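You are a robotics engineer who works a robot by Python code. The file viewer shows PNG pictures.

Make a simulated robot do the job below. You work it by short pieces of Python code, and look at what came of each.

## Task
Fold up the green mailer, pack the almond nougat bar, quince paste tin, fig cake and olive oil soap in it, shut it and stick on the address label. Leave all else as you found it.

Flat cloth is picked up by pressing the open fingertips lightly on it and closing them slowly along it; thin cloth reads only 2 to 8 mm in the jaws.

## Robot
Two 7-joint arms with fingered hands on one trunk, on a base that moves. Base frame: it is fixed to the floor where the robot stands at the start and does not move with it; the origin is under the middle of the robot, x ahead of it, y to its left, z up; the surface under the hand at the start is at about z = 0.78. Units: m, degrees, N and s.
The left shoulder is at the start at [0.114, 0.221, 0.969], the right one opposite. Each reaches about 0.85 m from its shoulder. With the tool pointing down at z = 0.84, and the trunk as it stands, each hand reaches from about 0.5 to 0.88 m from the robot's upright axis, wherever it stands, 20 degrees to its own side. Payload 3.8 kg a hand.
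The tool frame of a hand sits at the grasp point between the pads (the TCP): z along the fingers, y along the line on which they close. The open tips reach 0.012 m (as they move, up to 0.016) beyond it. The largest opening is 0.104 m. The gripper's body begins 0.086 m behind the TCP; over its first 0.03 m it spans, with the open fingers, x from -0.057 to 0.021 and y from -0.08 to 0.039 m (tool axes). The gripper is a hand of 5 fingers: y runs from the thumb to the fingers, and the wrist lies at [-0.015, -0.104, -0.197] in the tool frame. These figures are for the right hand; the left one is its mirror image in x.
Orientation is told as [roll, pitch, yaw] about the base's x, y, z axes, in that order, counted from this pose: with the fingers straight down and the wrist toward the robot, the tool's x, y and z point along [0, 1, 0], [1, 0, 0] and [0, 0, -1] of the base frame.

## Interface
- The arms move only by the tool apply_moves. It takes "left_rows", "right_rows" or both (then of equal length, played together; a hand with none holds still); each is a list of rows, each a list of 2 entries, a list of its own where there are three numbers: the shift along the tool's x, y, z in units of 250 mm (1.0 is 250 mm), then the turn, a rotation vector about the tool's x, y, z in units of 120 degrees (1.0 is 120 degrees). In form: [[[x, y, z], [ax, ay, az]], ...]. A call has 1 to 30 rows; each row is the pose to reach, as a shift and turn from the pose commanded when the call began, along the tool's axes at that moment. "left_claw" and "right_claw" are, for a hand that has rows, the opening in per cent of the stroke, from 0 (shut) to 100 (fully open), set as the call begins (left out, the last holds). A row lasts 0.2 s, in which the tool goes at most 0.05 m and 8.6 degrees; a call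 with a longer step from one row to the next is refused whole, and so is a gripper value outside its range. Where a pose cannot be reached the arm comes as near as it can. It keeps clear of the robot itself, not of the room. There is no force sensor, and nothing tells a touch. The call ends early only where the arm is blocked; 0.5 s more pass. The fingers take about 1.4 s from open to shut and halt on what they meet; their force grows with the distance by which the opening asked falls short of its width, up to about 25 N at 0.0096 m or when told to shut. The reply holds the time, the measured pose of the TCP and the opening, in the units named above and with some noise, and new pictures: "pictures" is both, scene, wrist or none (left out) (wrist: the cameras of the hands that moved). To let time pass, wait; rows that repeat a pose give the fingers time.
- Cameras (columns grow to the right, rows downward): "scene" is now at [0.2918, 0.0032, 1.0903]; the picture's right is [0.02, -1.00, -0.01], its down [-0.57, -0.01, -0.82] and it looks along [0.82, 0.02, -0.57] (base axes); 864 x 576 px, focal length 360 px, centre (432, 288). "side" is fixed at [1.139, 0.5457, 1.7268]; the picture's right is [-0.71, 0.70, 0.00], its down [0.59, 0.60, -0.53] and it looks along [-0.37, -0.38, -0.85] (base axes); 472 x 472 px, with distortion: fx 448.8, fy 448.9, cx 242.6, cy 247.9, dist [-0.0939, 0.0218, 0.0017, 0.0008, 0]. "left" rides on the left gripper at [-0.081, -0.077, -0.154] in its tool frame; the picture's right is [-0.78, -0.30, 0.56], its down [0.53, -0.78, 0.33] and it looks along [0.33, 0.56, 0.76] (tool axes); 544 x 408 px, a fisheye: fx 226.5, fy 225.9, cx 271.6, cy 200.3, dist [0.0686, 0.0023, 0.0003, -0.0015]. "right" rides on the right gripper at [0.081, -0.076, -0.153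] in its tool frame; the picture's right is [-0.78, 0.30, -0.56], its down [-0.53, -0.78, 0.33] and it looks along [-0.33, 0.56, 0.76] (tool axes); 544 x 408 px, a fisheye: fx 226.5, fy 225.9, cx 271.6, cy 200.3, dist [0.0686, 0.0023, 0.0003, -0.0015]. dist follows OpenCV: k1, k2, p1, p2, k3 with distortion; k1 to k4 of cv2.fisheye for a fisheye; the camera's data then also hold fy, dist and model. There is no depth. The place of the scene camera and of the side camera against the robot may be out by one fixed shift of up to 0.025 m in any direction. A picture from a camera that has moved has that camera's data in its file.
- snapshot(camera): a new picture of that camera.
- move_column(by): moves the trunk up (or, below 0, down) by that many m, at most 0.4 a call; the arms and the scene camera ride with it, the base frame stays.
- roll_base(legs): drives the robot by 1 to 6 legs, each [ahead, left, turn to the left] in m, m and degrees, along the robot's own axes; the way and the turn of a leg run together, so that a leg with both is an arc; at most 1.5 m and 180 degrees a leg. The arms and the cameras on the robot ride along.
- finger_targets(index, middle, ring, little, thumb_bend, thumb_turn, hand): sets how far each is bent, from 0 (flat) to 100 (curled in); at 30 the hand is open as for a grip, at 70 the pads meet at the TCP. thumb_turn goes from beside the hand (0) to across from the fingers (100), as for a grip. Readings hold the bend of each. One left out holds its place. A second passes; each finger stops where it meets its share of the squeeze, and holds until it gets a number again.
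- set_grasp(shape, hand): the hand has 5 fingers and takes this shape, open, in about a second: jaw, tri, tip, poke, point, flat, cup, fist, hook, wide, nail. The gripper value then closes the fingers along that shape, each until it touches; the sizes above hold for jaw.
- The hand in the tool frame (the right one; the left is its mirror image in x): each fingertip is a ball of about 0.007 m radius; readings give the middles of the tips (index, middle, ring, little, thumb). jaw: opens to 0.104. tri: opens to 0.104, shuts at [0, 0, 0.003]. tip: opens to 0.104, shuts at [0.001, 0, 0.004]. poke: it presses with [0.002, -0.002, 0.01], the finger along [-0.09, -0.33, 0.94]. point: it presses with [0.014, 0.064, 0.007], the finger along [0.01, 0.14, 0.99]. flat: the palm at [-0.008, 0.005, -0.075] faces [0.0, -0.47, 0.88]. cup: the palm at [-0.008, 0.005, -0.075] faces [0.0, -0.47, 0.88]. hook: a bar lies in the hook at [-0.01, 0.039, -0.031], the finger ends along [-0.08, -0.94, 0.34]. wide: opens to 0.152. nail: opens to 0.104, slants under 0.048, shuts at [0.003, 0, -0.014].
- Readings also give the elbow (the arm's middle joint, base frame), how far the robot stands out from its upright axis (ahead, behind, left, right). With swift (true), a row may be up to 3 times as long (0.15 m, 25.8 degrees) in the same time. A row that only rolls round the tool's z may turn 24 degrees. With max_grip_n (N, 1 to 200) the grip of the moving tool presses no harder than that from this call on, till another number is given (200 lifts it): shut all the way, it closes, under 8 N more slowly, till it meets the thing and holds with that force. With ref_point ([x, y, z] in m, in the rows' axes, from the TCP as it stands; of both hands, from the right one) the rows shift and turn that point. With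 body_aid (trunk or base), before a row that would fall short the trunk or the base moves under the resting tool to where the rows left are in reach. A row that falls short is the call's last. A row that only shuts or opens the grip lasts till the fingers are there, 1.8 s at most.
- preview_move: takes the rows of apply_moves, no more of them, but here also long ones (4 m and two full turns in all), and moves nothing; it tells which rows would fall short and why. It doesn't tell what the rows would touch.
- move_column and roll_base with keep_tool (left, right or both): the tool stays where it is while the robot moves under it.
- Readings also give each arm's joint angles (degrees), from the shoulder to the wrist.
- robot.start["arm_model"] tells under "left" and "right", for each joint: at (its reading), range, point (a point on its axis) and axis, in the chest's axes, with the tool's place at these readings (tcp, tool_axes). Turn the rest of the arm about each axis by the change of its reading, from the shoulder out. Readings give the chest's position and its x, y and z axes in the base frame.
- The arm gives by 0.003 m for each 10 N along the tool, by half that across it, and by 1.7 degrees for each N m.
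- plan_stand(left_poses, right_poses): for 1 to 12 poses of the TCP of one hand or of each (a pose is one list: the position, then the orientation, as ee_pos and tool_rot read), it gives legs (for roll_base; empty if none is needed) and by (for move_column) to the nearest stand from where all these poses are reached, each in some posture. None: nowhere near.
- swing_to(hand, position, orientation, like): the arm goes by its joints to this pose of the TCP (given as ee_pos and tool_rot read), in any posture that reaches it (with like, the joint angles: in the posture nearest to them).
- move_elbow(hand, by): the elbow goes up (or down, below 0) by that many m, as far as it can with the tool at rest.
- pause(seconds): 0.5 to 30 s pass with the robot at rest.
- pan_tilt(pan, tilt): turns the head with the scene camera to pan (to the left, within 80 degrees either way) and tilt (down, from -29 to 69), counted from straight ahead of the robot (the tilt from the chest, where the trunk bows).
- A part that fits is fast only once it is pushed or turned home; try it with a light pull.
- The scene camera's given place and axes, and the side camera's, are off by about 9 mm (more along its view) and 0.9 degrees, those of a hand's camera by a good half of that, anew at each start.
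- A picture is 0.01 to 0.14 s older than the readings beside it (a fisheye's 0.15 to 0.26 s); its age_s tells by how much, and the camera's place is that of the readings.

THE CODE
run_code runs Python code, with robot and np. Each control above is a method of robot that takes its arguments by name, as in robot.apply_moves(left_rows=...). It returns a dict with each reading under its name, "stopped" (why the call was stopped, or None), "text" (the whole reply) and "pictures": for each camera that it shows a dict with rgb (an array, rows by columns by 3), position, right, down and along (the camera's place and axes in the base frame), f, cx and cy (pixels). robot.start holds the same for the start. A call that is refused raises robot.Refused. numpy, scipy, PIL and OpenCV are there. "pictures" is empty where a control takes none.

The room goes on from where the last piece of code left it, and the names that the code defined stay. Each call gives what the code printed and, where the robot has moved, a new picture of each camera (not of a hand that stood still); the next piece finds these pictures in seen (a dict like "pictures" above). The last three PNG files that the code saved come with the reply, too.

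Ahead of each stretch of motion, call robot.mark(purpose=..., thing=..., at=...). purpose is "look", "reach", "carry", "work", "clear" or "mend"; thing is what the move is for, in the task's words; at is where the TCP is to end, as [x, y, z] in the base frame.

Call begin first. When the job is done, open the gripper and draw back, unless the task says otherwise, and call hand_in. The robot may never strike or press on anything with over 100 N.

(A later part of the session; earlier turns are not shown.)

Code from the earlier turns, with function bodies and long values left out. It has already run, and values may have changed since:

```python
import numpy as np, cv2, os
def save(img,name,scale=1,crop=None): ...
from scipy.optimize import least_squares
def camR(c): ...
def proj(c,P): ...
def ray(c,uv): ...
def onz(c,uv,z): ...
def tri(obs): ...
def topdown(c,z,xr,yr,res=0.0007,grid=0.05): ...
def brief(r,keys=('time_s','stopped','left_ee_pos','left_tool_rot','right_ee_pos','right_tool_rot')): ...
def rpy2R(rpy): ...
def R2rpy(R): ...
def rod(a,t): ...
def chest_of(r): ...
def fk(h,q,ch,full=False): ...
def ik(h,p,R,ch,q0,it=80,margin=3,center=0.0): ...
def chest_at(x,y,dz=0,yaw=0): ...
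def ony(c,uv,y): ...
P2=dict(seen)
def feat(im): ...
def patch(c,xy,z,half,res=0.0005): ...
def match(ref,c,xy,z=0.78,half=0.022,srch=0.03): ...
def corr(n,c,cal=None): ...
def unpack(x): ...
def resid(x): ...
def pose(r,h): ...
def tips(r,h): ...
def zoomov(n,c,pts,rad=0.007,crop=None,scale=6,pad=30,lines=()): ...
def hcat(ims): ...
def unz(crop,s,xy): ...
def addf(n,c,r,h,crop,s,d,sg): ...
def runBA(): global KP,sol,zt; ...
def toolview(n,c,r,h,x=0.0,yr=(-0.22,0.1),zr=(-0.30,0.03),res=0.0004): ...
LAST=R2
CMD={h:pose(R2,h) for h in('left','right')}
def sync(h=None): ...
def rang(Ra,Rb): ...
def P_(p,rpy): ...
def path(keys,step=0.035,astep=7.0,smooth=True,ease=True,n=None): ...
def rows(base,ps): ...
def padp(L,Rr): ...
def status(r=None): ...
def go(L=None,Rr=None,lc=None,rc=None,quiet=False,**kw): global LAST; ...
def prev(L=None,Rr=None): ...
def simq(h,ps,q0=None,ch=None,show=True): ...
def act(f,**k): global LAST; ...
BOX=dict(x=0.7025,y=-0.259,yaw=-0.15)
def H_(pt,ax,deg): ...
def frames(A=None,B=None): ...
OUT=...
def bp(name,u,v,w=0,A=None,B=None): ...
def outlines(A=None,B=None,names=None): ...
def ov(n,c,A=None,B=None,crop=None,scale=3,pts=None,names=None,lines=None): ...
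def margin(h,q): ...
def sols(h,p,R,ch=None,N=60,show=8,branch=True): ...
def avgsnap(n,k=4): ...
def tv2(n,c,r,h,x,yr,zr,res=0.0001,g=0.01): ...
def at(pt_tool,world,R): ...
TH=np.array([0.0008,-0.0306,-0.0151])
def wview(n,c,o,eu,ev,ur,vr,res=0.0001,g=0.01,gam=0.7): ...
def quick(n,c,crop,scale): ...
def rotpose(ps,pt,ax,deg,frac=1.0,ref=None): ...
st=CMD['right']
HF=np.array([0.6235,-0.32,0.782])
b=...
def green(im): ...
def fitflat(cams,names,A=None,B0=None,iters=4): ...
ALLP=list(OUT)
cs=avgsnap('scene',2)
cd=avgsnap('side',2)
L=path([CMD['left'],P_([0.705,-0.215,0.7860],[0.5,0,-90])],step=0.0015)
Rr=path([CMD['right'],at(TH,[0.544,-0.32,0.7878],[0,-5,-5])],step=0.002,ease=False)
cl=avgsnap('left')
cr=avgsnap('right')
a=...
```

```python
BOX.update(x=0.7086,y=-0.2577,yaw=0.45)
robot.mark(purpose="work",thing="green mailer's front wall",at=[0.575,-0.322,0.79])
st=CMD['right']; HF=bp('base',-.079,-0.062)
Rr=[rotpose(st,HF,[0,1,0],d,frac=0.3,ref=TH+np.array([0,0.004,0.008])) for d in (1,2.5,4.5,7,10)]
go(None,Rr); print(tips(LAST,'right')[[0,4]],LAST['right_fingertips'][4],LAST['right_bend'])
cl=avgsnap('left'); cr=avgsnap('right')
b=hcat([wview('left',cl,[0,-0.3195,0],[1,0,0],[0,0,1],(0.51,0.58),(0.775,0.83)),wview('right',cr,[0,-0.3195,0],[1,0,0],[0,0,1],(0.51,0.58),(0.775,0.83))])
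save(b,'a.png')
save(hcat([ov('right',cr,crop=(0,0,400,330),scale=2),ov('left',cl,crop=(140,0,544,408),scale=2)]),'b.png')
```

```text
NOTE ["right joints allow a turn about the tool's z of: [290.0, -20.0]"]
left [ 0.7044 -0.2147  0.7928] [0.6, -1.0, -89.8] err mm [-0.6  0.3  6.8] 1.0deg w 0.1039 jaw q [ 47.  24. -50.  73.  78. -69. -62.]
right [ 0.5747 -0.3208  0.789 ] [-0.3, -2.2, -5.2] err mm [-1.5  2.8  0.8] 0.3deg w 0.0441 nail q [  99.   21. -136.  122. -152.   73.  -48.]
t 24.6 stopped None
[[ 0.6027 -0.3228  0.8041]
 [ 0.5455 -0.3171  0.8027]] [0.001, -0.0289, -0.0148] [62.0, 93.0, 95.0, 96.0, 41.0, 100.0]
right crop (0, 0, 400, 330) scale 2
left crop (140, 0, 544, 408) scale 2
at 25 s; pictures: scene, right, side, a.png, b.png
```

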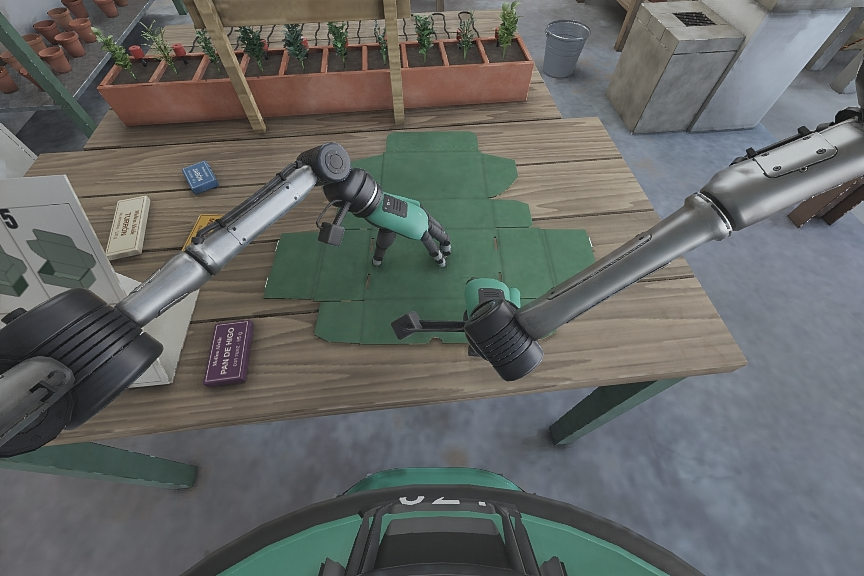

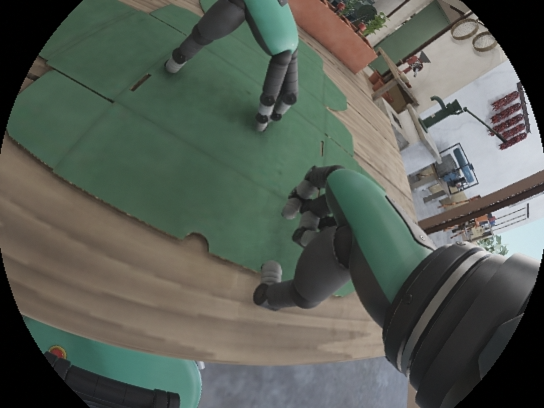

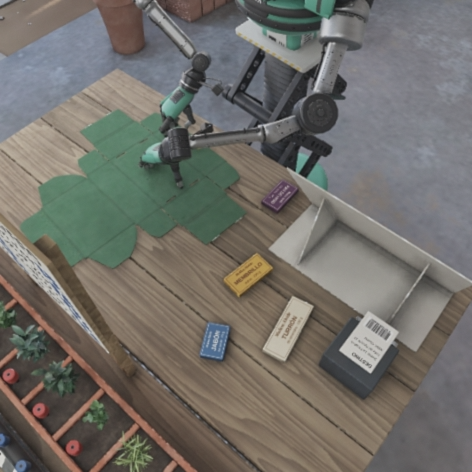

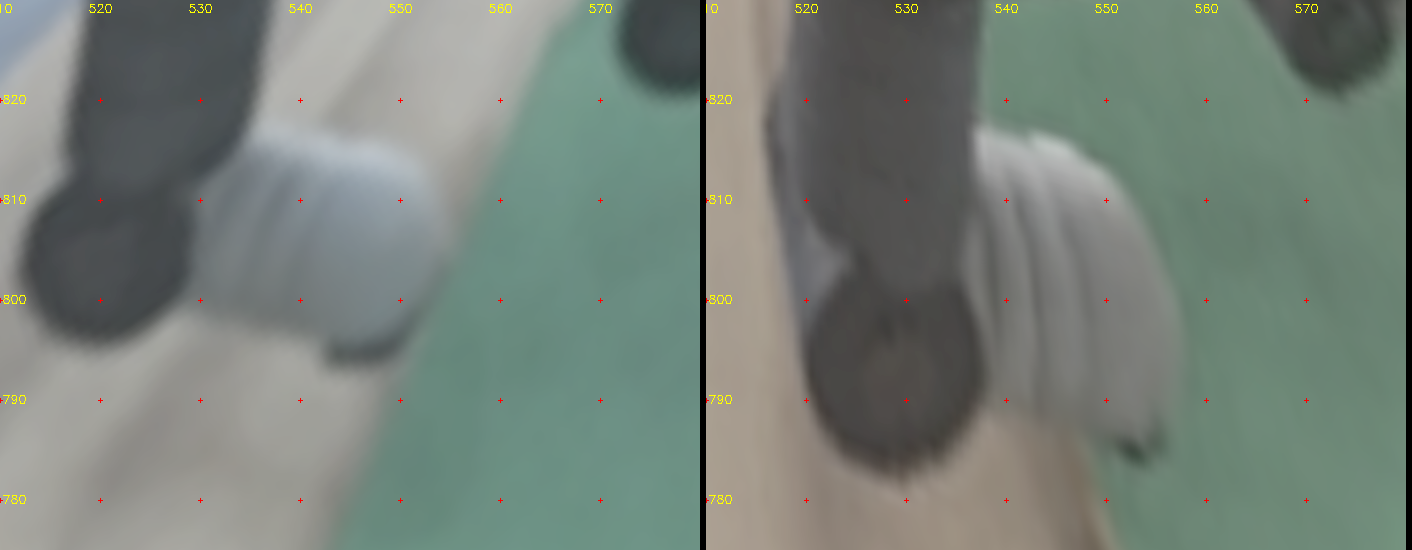

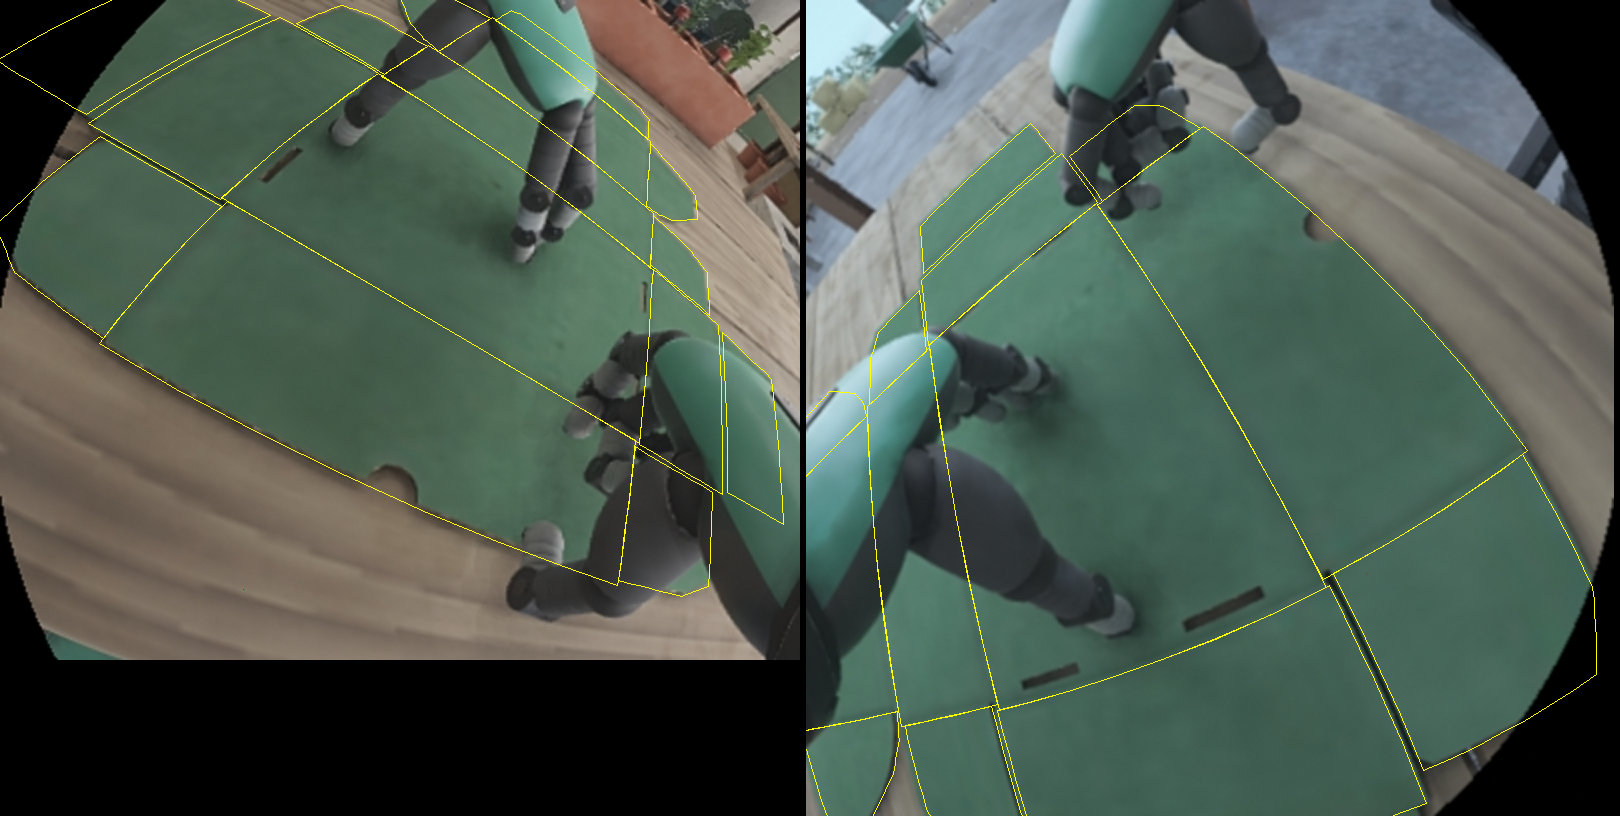

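```python
robot.mark(purpose="mend",thing="green mailer's front wall",at=at(TH,[0.549,-0.32,0.7865],[0,-8,-5])[0].tolist())
Rr=path([CMD['right'],at(TH,[0.536,-0.32,0.793],[0,-8,-5]),at(TH,[0.538,-0.32,0.7860],[0,-8,-5])],step=0.004,astep=4)
Rr+=path([Rr[-1],at(TH,[0.549,-0.32,0.7860],[0,-8,-5])],step=0.002,ease=False)
go(None,Rr); print(tips(LAST,'right')[[0,4]],LAST['right_fingertips'][4],LAST['right_bend'])
def thumbviews(zr=(0.765,0.82)):
    global cl,cr
    cl=avgsnap('left'); cr=avgsnap('right'); y=tips(LAST,'right')[4][1]
    return hcat([wview('left',cl,[0,y,0],[1,0,0],[0,0,1],(0.51,0.58),zr),wview('right',cr,[0,y,0],[1,0,0],[0,0,1],(0.51,0.58),zr)])
save(thumbviews(),'a.png'); b=fitflat([('scene',avgsnap('scene',2))],ALLP)
save(ov('right',cr,B=b,crop=(100,180,320,320),scale=6),'b.png')
```

```text
NOTE ["right joints allow a turn about the tool's z of: [310.0, -10.0]"]
left [ 0.7038 -0.2149  0.7931] [0.7, -0.9, -89.6] err mm [-1.2  0.1  7.1] 1.0deg w 0.1039 jaw q [ 47.  24. -50.  73.  78. -69. -62.]
right [ 0.5769 -0.3206  0.7771] [0.2, -7.6, -5.0] err mm [-4.3  3.   1.8] 0.4deg w 0.0452 nail q [  95.   19. -138.  121. -159.   78.  -44.]
t 27.3 stopped None
[[ 0.6033 -0.3225  0.7948]
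 [ 0.5443 -0.3172  0.7882]] [0.0006, -0.031, -0.0153] [62.0, 93.0, 95.0, 96.0, 39.0, 100.0]
{'x': np.float64(0.711), 'y': np.float64(-0.2576), 'yaw': np.float64(0.8751)} n 162 med 0.13
right crop (100, 180, 320, 320) scale 6
at 27 s; pictures: scene, right, side, a.png, b.png
```

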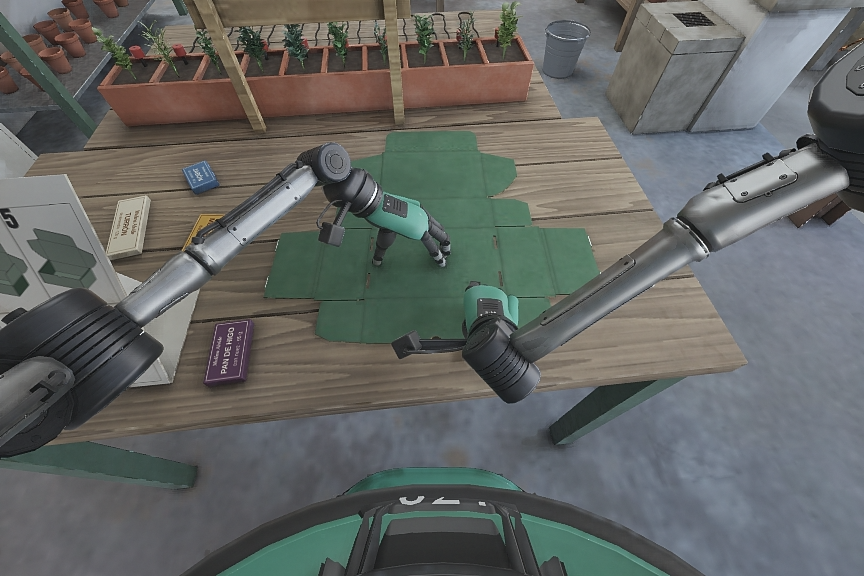

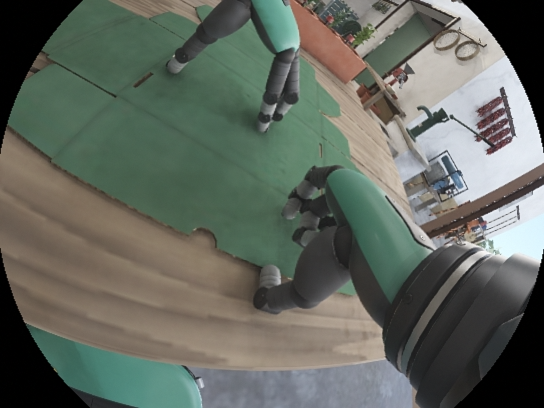

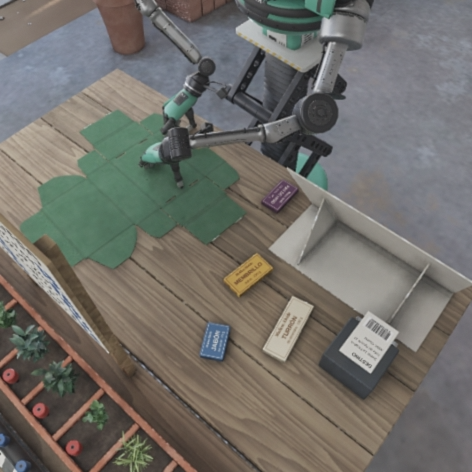

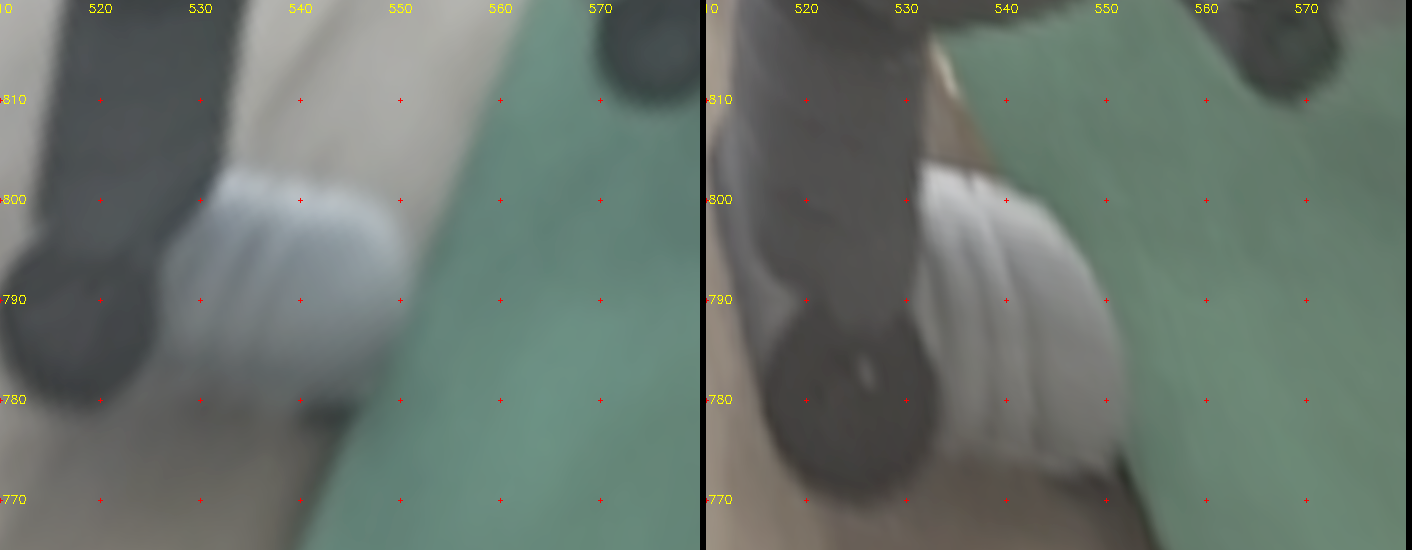

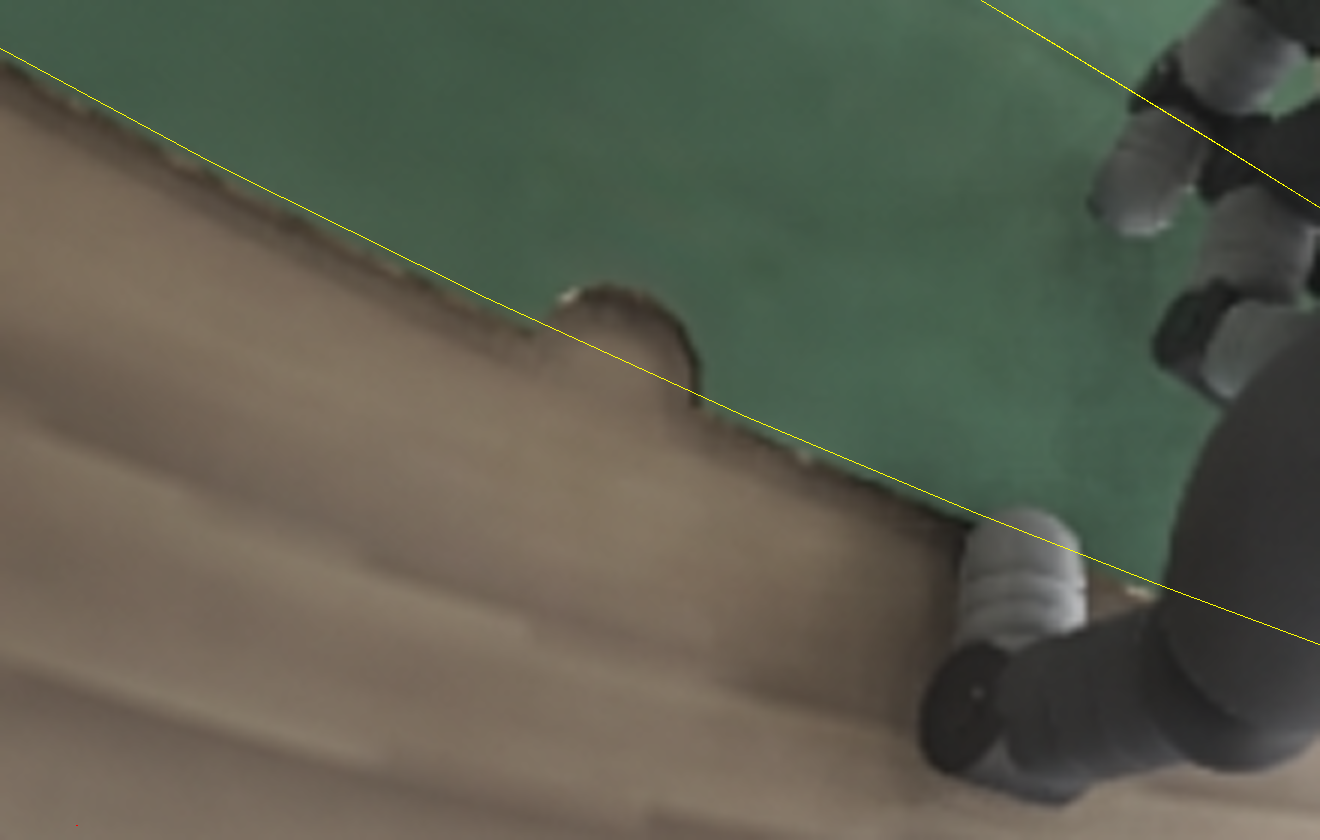

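```python
BOX.update(x=0.7103,y=-0.2576,yaw=0.85)
cl0,cr0=cl,cr
Rr=path([CMD['right'],at(TH,[0.549,-0.32,0.7925],[0,-8,-5])],step=0.0016,ease=False)
go(None,Rr); print(tips(LAST,'right')[[0,4]],LAST['right_fingertips'][4],LAST['right_bend'])
save(thumbviews(),'a.png')
save(ov('right',cr,crop=(100,180,320,320),scale=6),'b.png')
save(hcat([quick('left',cl0,(330,30,544,330),3),quick('left',cl,(330,30,544,330),3)]),'c.png')
```

```text
NOTE ["right joints allow a turn about the tool's z of: [310.0, -10.0]"]
left [ 0.7044 -0.215   0.7931] [0.7, -1.0, -89.6] err mm [-0.6  0.   7.1] 1.1deg w 0.1038 jaw q [ 47.  24. -50.  73.  78. -69. -62.]
right [ 0.577  -0.3219  0.7818] [0.0, -8.0, -5.0] err mm [-4.2  1.7 -0. ] 0.0deg w 0.044 nail q [  96.   19. -138.  121. -159.   78.  -44.]
t 28.8 stopped None
[[ 0.6033 -0.3237  0.7996]
 [ 0.5461 -0.3173  0.7927]] [0.0019, -0.0294, -0.0151] [62.0, 93.0, 95.0, 96.0, 41.0, 100.0]
right crop (100, 180, 320, 320) scale 6
at 29 s; pictures: scene, right, side, a.png, b.png, c.png
```

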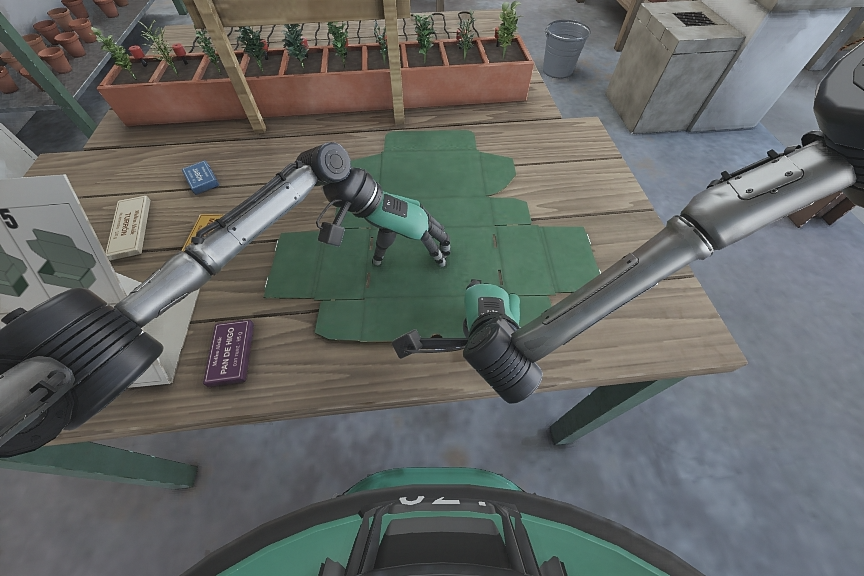

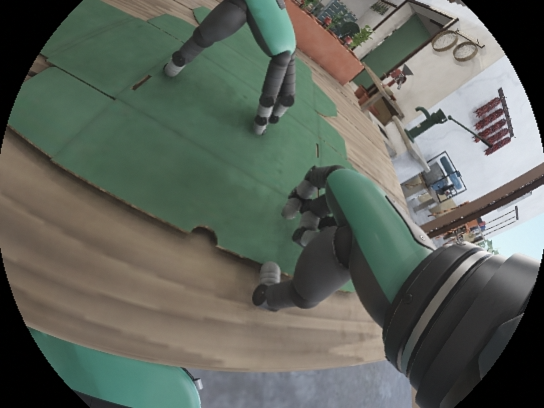

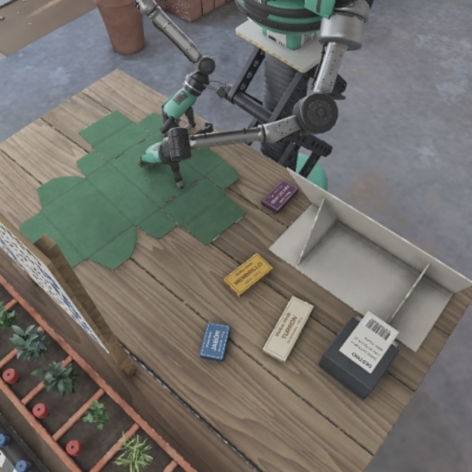

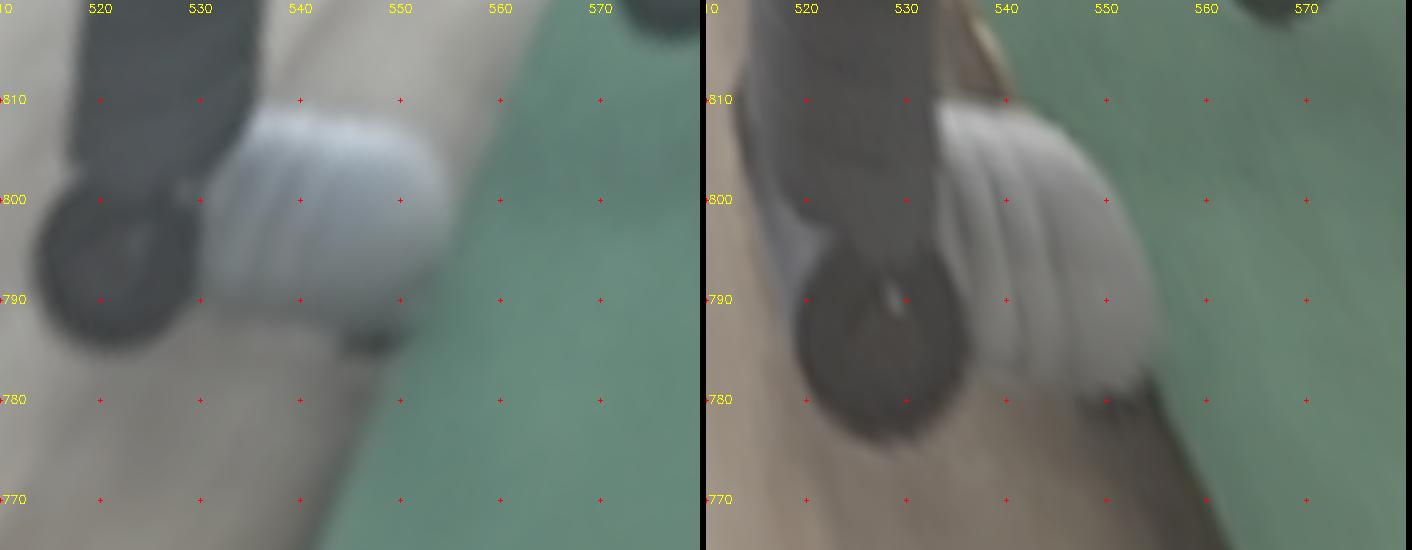

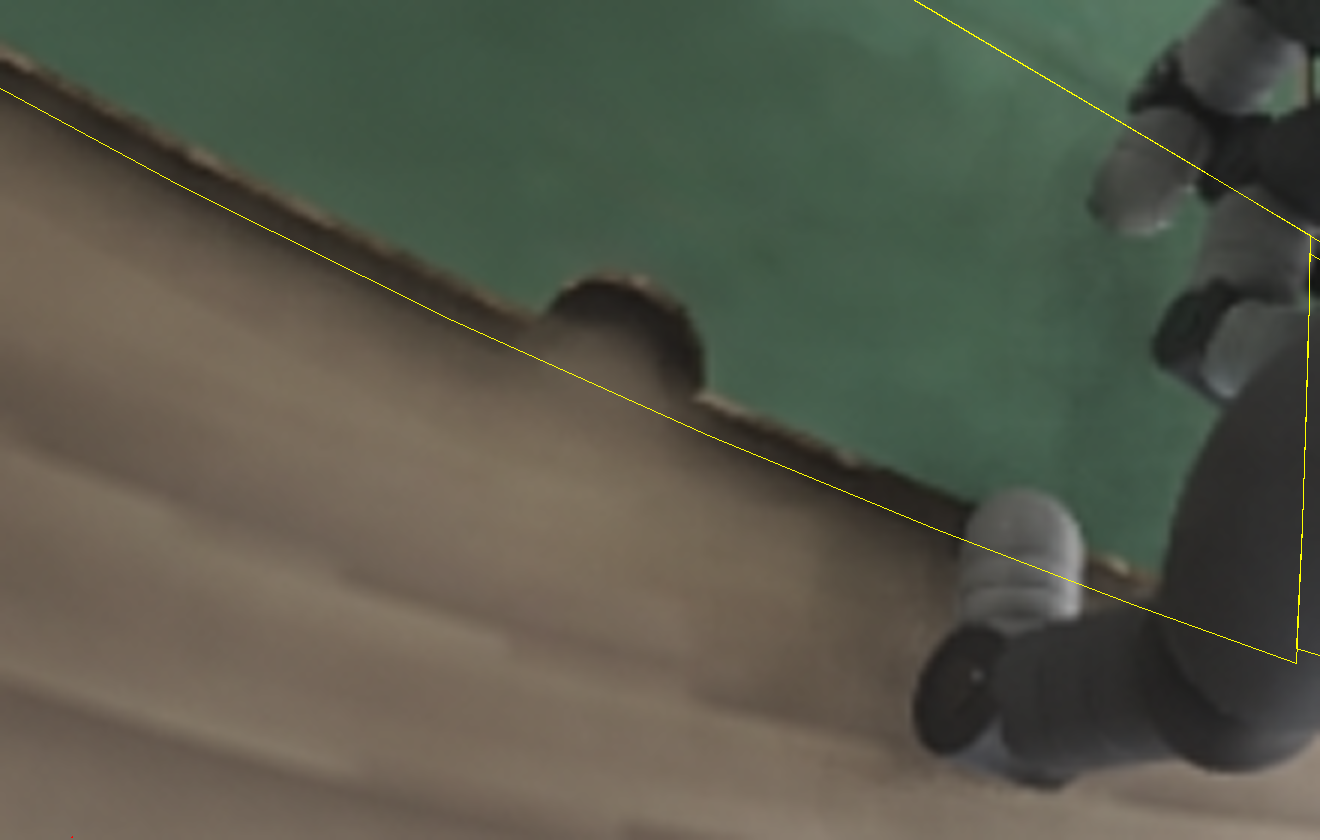

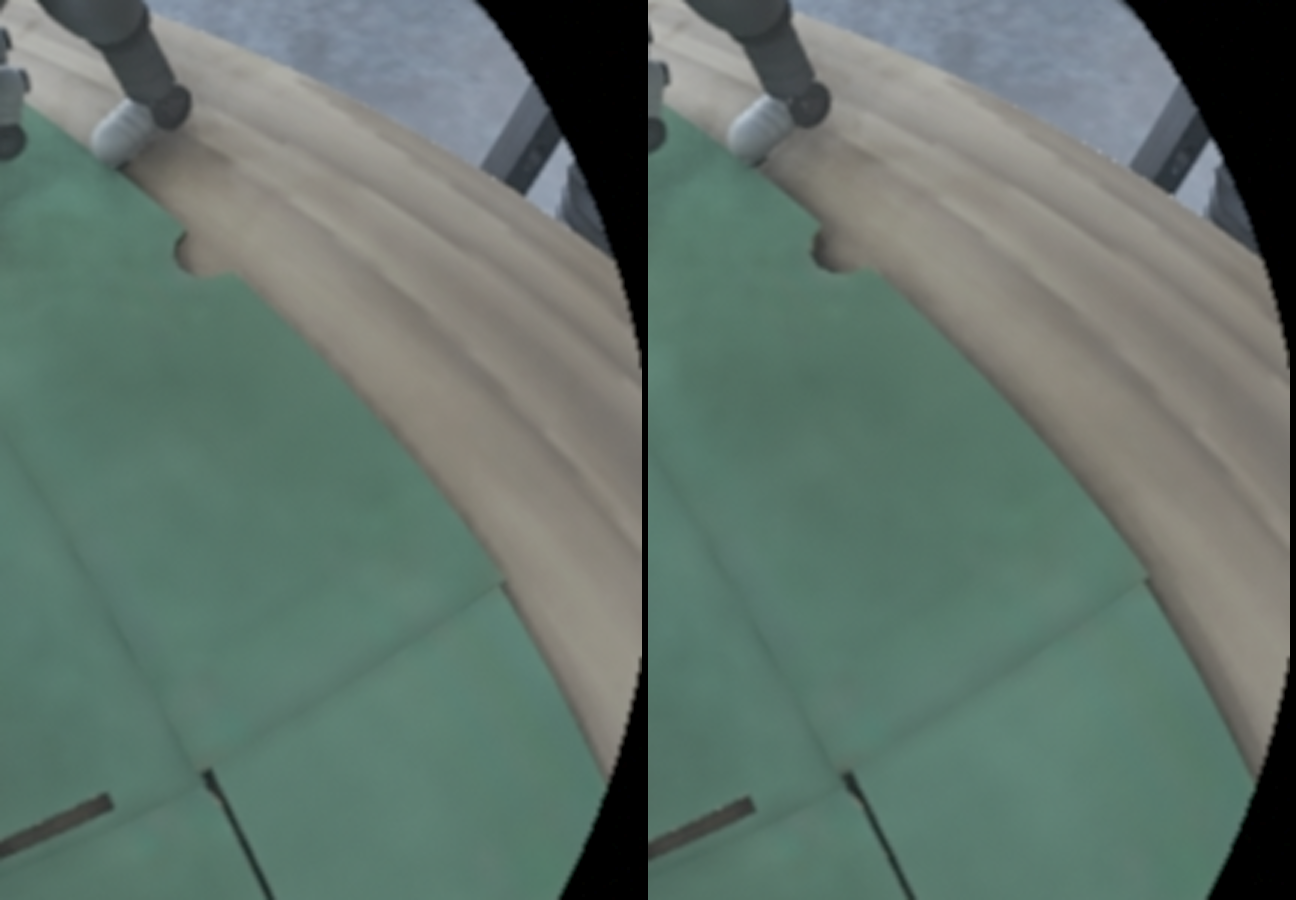

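```python
NK=TH+np.array([0,0.004,0.008])
HF=bp('base',-.079,-0.062,B=dict(x=0.711,yaw=1.1)); st=CMD['right']; w0=st[0]+st[1]@NK; d=w0-HF; rad0=np.hypot(d[0],d[2]); a0=np.degrees(np.arctan2(d[2],-d[0])); print(rad0,a0)
def fpt(a,rad,y=w0[1]): return np.array([HF[0]-rad*np.cos(np.radians(a)),y,HF[2]+rad*np.sin(np.radians(a))])
Rr=[at(NK,fpt(a,rad0-0.002*(a-a0)/42),[0,-8,-5]) for a in (5,8,12,17,22,28,34,40,45)]
robot.mark(purpose="work",thing="green mailer's front wall",at=Rr[-1][0].tolist())
go(None,Rr); print(tips(LAST,'right')[[0,4]],LAST['right_fingertips'][4],LAST['right_bend'])
cl=avgsnap('left',2); cr=avgsnap('right',2); cs=avgsnap('scene',2)
b=fitflat([('scene',cs)],[k for k in ALLP if k[0]!='F'])
save(hcat([ov('right',cr,A=dict(F=45),B=b,crop=(0,0,400,330),scale=2),ov('left',cl,A=dict(F=45),B=b,crop=(140,0,544,408),scale=2)]),'b.png')
```

```text
0.07921169704751543 2.267888138947111
NOTE ["right joints allow a turn about the tool's z of: [290.0, -20.0]"]
left [ 0.7042 -0.2147  0.7933] [0.6, -1.2, -89.9] err mm [-0.8  0.3  7.3] 1.2deg w 0.1041 jaw q [ 47.  24. -50.  73.  78. -69. -63.]
right [ 0.605  -0.3211  0.8346] [0.2, -8.0, -5.3] err mm [-0.8  2.5  1.4] 0.3deg w 0.0443 nail q [ 104.   23. -135.  124. -152.   76.  -50.]
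t 31.2 stopped None
[[ 0.6313 -0.3231  0.8524]
 [ 0.5742 -0.3167  0.8453]] [0.0016, -0.0293, -0.0149] [62.0, 93.0, 95.0, 96.0, 41.0, 100.0]
{'x': np.float64(0.7141), 'y': np.float64(-0.2575), 'yaw': np.float64(1.5366)} n 133 med 0.14
right crop (0, 0, 400, 330) scale 2
left crop (140, 0, 544, 408) scale 2
at 31 s; pictures: scene, right, side, b.png
```

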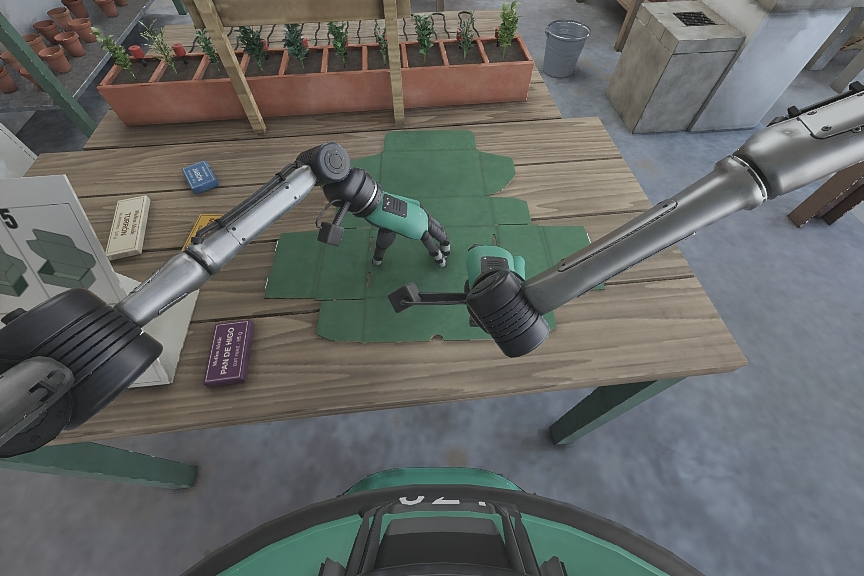

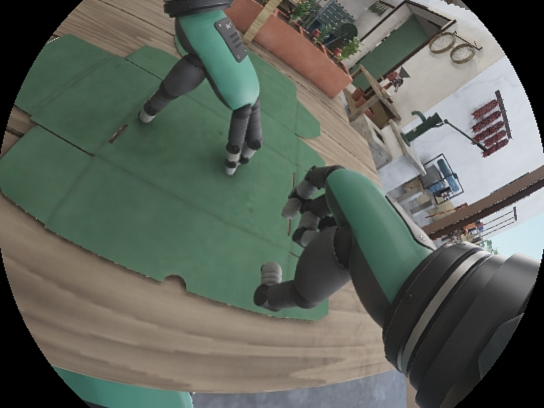

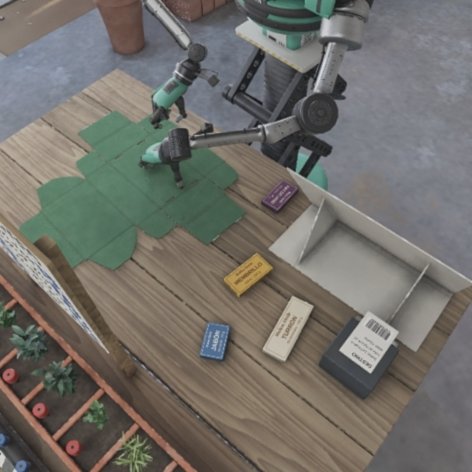

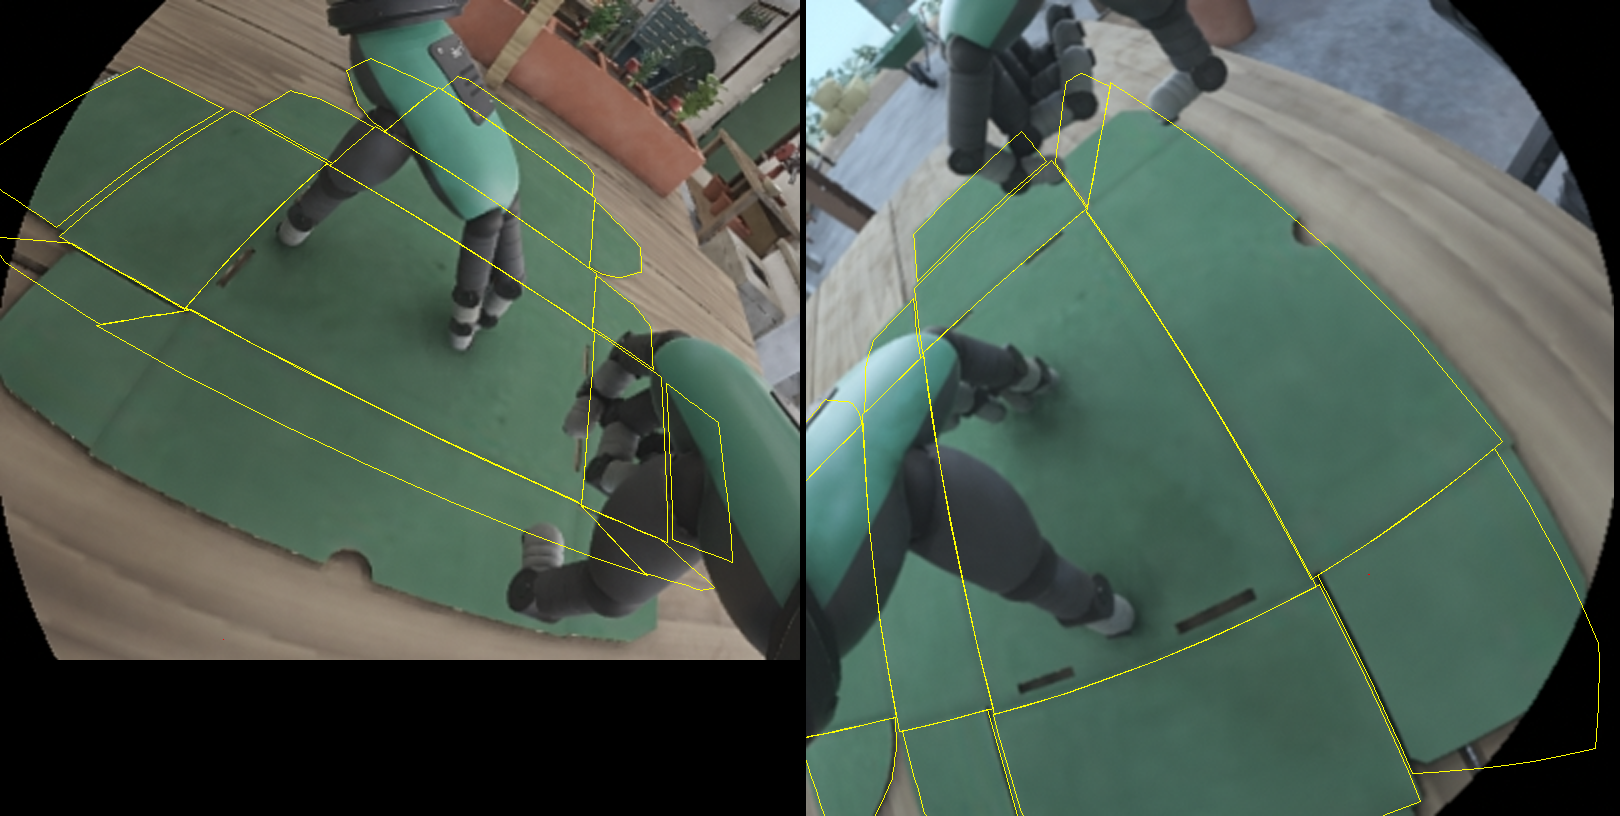

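```python
BOX.update(x=0.7138,y=-0.2575,yaw=1.54)
save(topdown(corr('scene',P2['scene']),0.7803,(0.40,0.72),(-0.85,0.25),0.0007),'a.png')
save(topdown(corr('side',P2['side']),0.7803,(0.40,1.15),(-0.85,0.65),0.0009),'b.png')
```

```text
at 31 s; pictures: a.png, b.png
```

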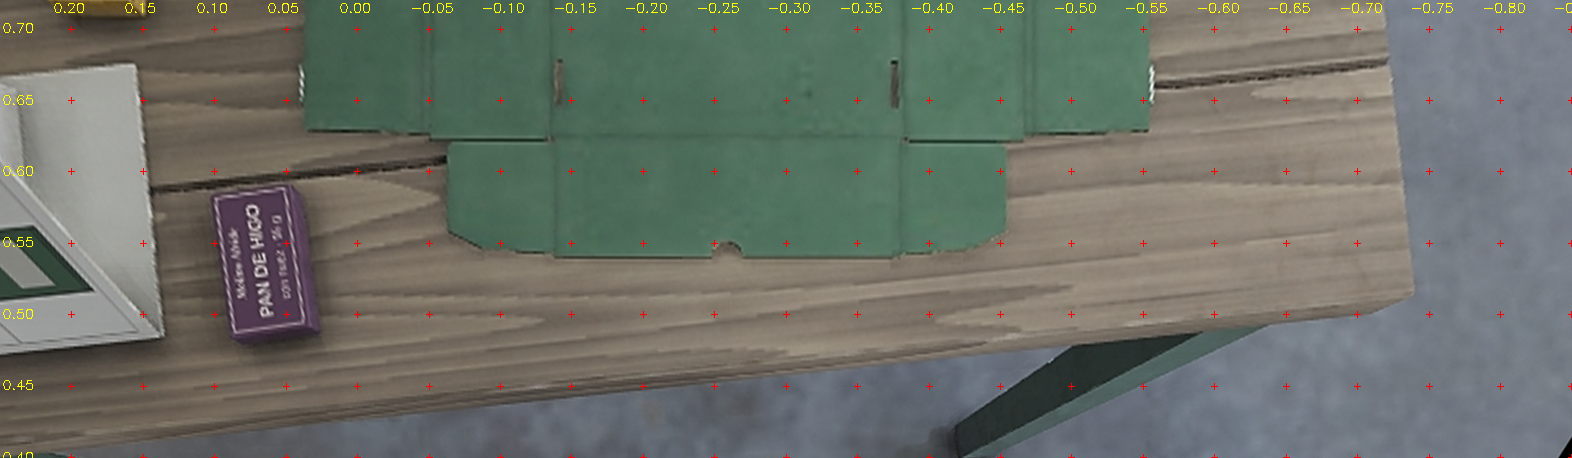

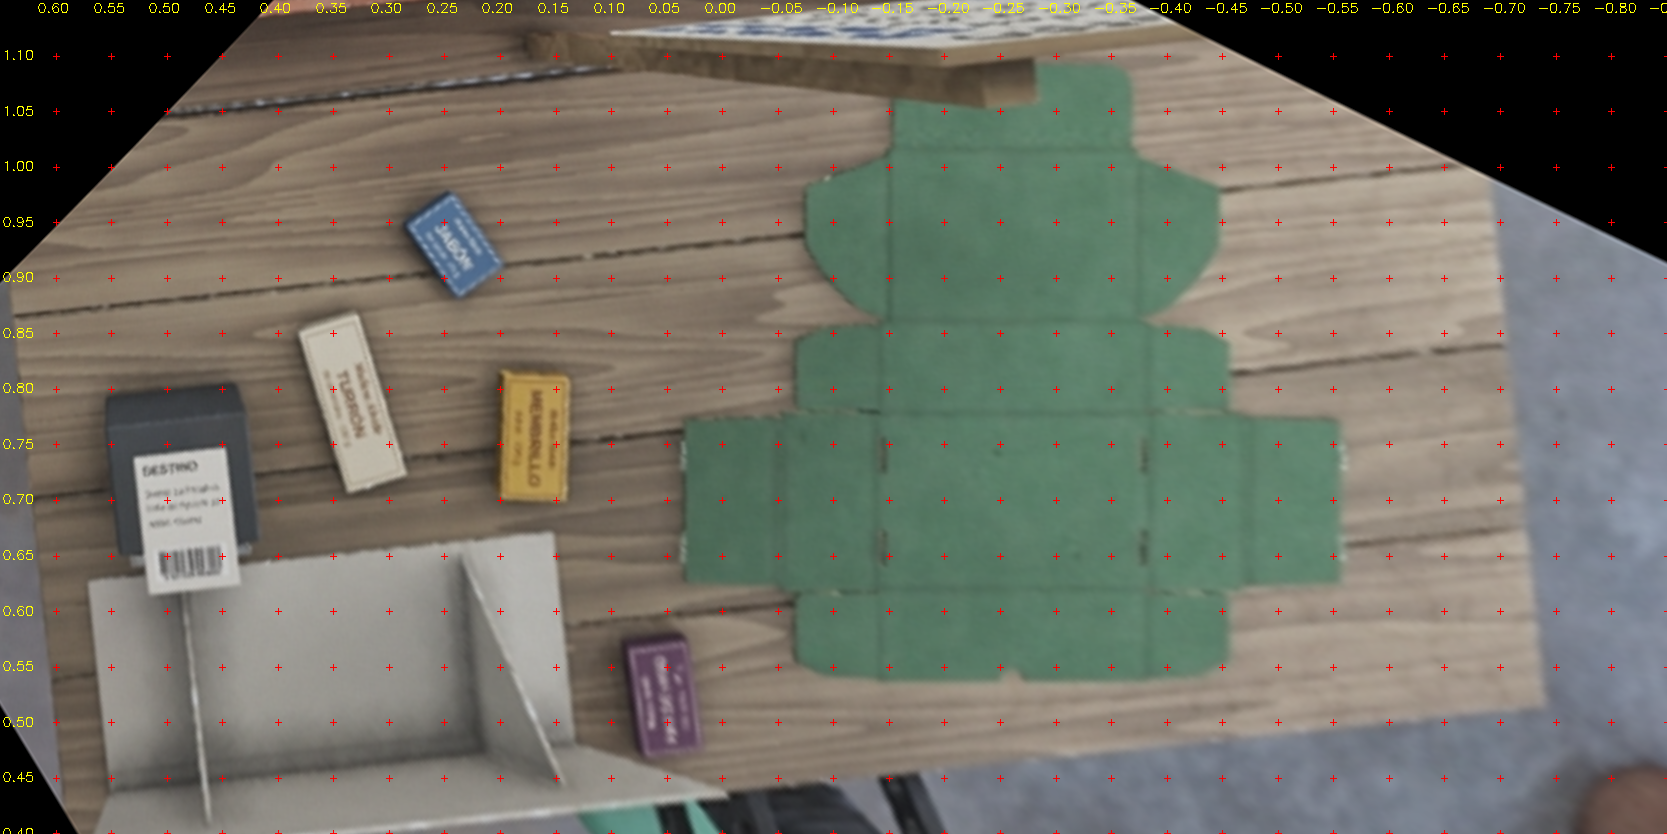

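```python
robot.mark(purpose="carry",thing="green mailer",at=[0.562,-0.26,0.793])
before={h:pose(LAST,h) for h in CMD}; b0=np.array(LAST['robot x, y, heading'])
r=act(robot.roll_base,legs=[[-0.142,-0.045,0]]); print(r['text'])
cs=avgsnap('scene',2)
d=np.array(r['left_ee_pos'])-before['left'][0]
b=fitflat([('scene',cs)],ALLP,B0=dict(x=BOX['x']+d[0],y=BOX['y']+d[1],yaw=BOX['yaw']))
save(ov('scene',cs,B=b,scale=3),'a.png')
```

```text
time_s: 33.1
left_ee_pos: [0.5647, -0.2606, 0.7925]
left_tool_rot: [0.5, -1.0, -90.0]
left_grip_width: 0.1036
left_shape: jaw
left_bend: [30.0, 30.0, 30.0, 30.0, 29.0, 97.0]
left_fingertips: [[-0.0062, 0.0577, 0.002], [0.009, 0.0591, 0.0036], [0.0273, 0.0604, 0.0], [0.0428, 0.0574, -0.0186], [-0.0003, -0.0597, 0.0017]]
left_joint angles: [47.3, 23.6, -50.3, 72.9, 77.8, -69.3, -62.4]
left_elbow: [0.2942, 0.0106, 1.0113]
right_ee_pos: [0.4642, -0.3667, 0.8344]
right_tool_rot: [0.2, -8.1, -5.5]
right_grip_width: 0.0443
right_shape: nail
right_bend: [62.0, 93.0, 95.0, 96.0, 41.0, 100.0]
right_fingertips: [[0.0005, 0.0286, -0.014], [-0.0088, -0.004, -0.047], [-0.0242, -0.0075, -0.0552], [-0.0358, -0.0092, -0.0625], [0.0016, -0.0293, -0.0149]]
right_joint angles: [103.9, 23.0, -134.8, 124.5, -152.2, 75.6, -49.5]
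right_elbow: [0.3669, -0.6249, 1.2238]
trunk travel left (down, up): [-0.277, 0.179]
robot x, y, heading: [0.0577, -0.3046, -0.1]
stands out: [0.569, 0.357, 0.398, 0.382]
chest position: [0.0517, -0.305, 1.2058]
chest axes: [[0.9964, -0.0024, -0.0851], [0.0024, 1.0, -0.0004], [0.0851, 0.0002, 0.9964]]
head pan, tilt: [0.1, 51.9]
{'x': np.float64(0.5641), 'y': np.float64(-0.3065), 'yaw': np.float64(1.6033)} n 24 med 0.62
scene crop (242, 111, 627, 368) scale 3
at 33 s; pictures: scene, right, left, side, a.png
```

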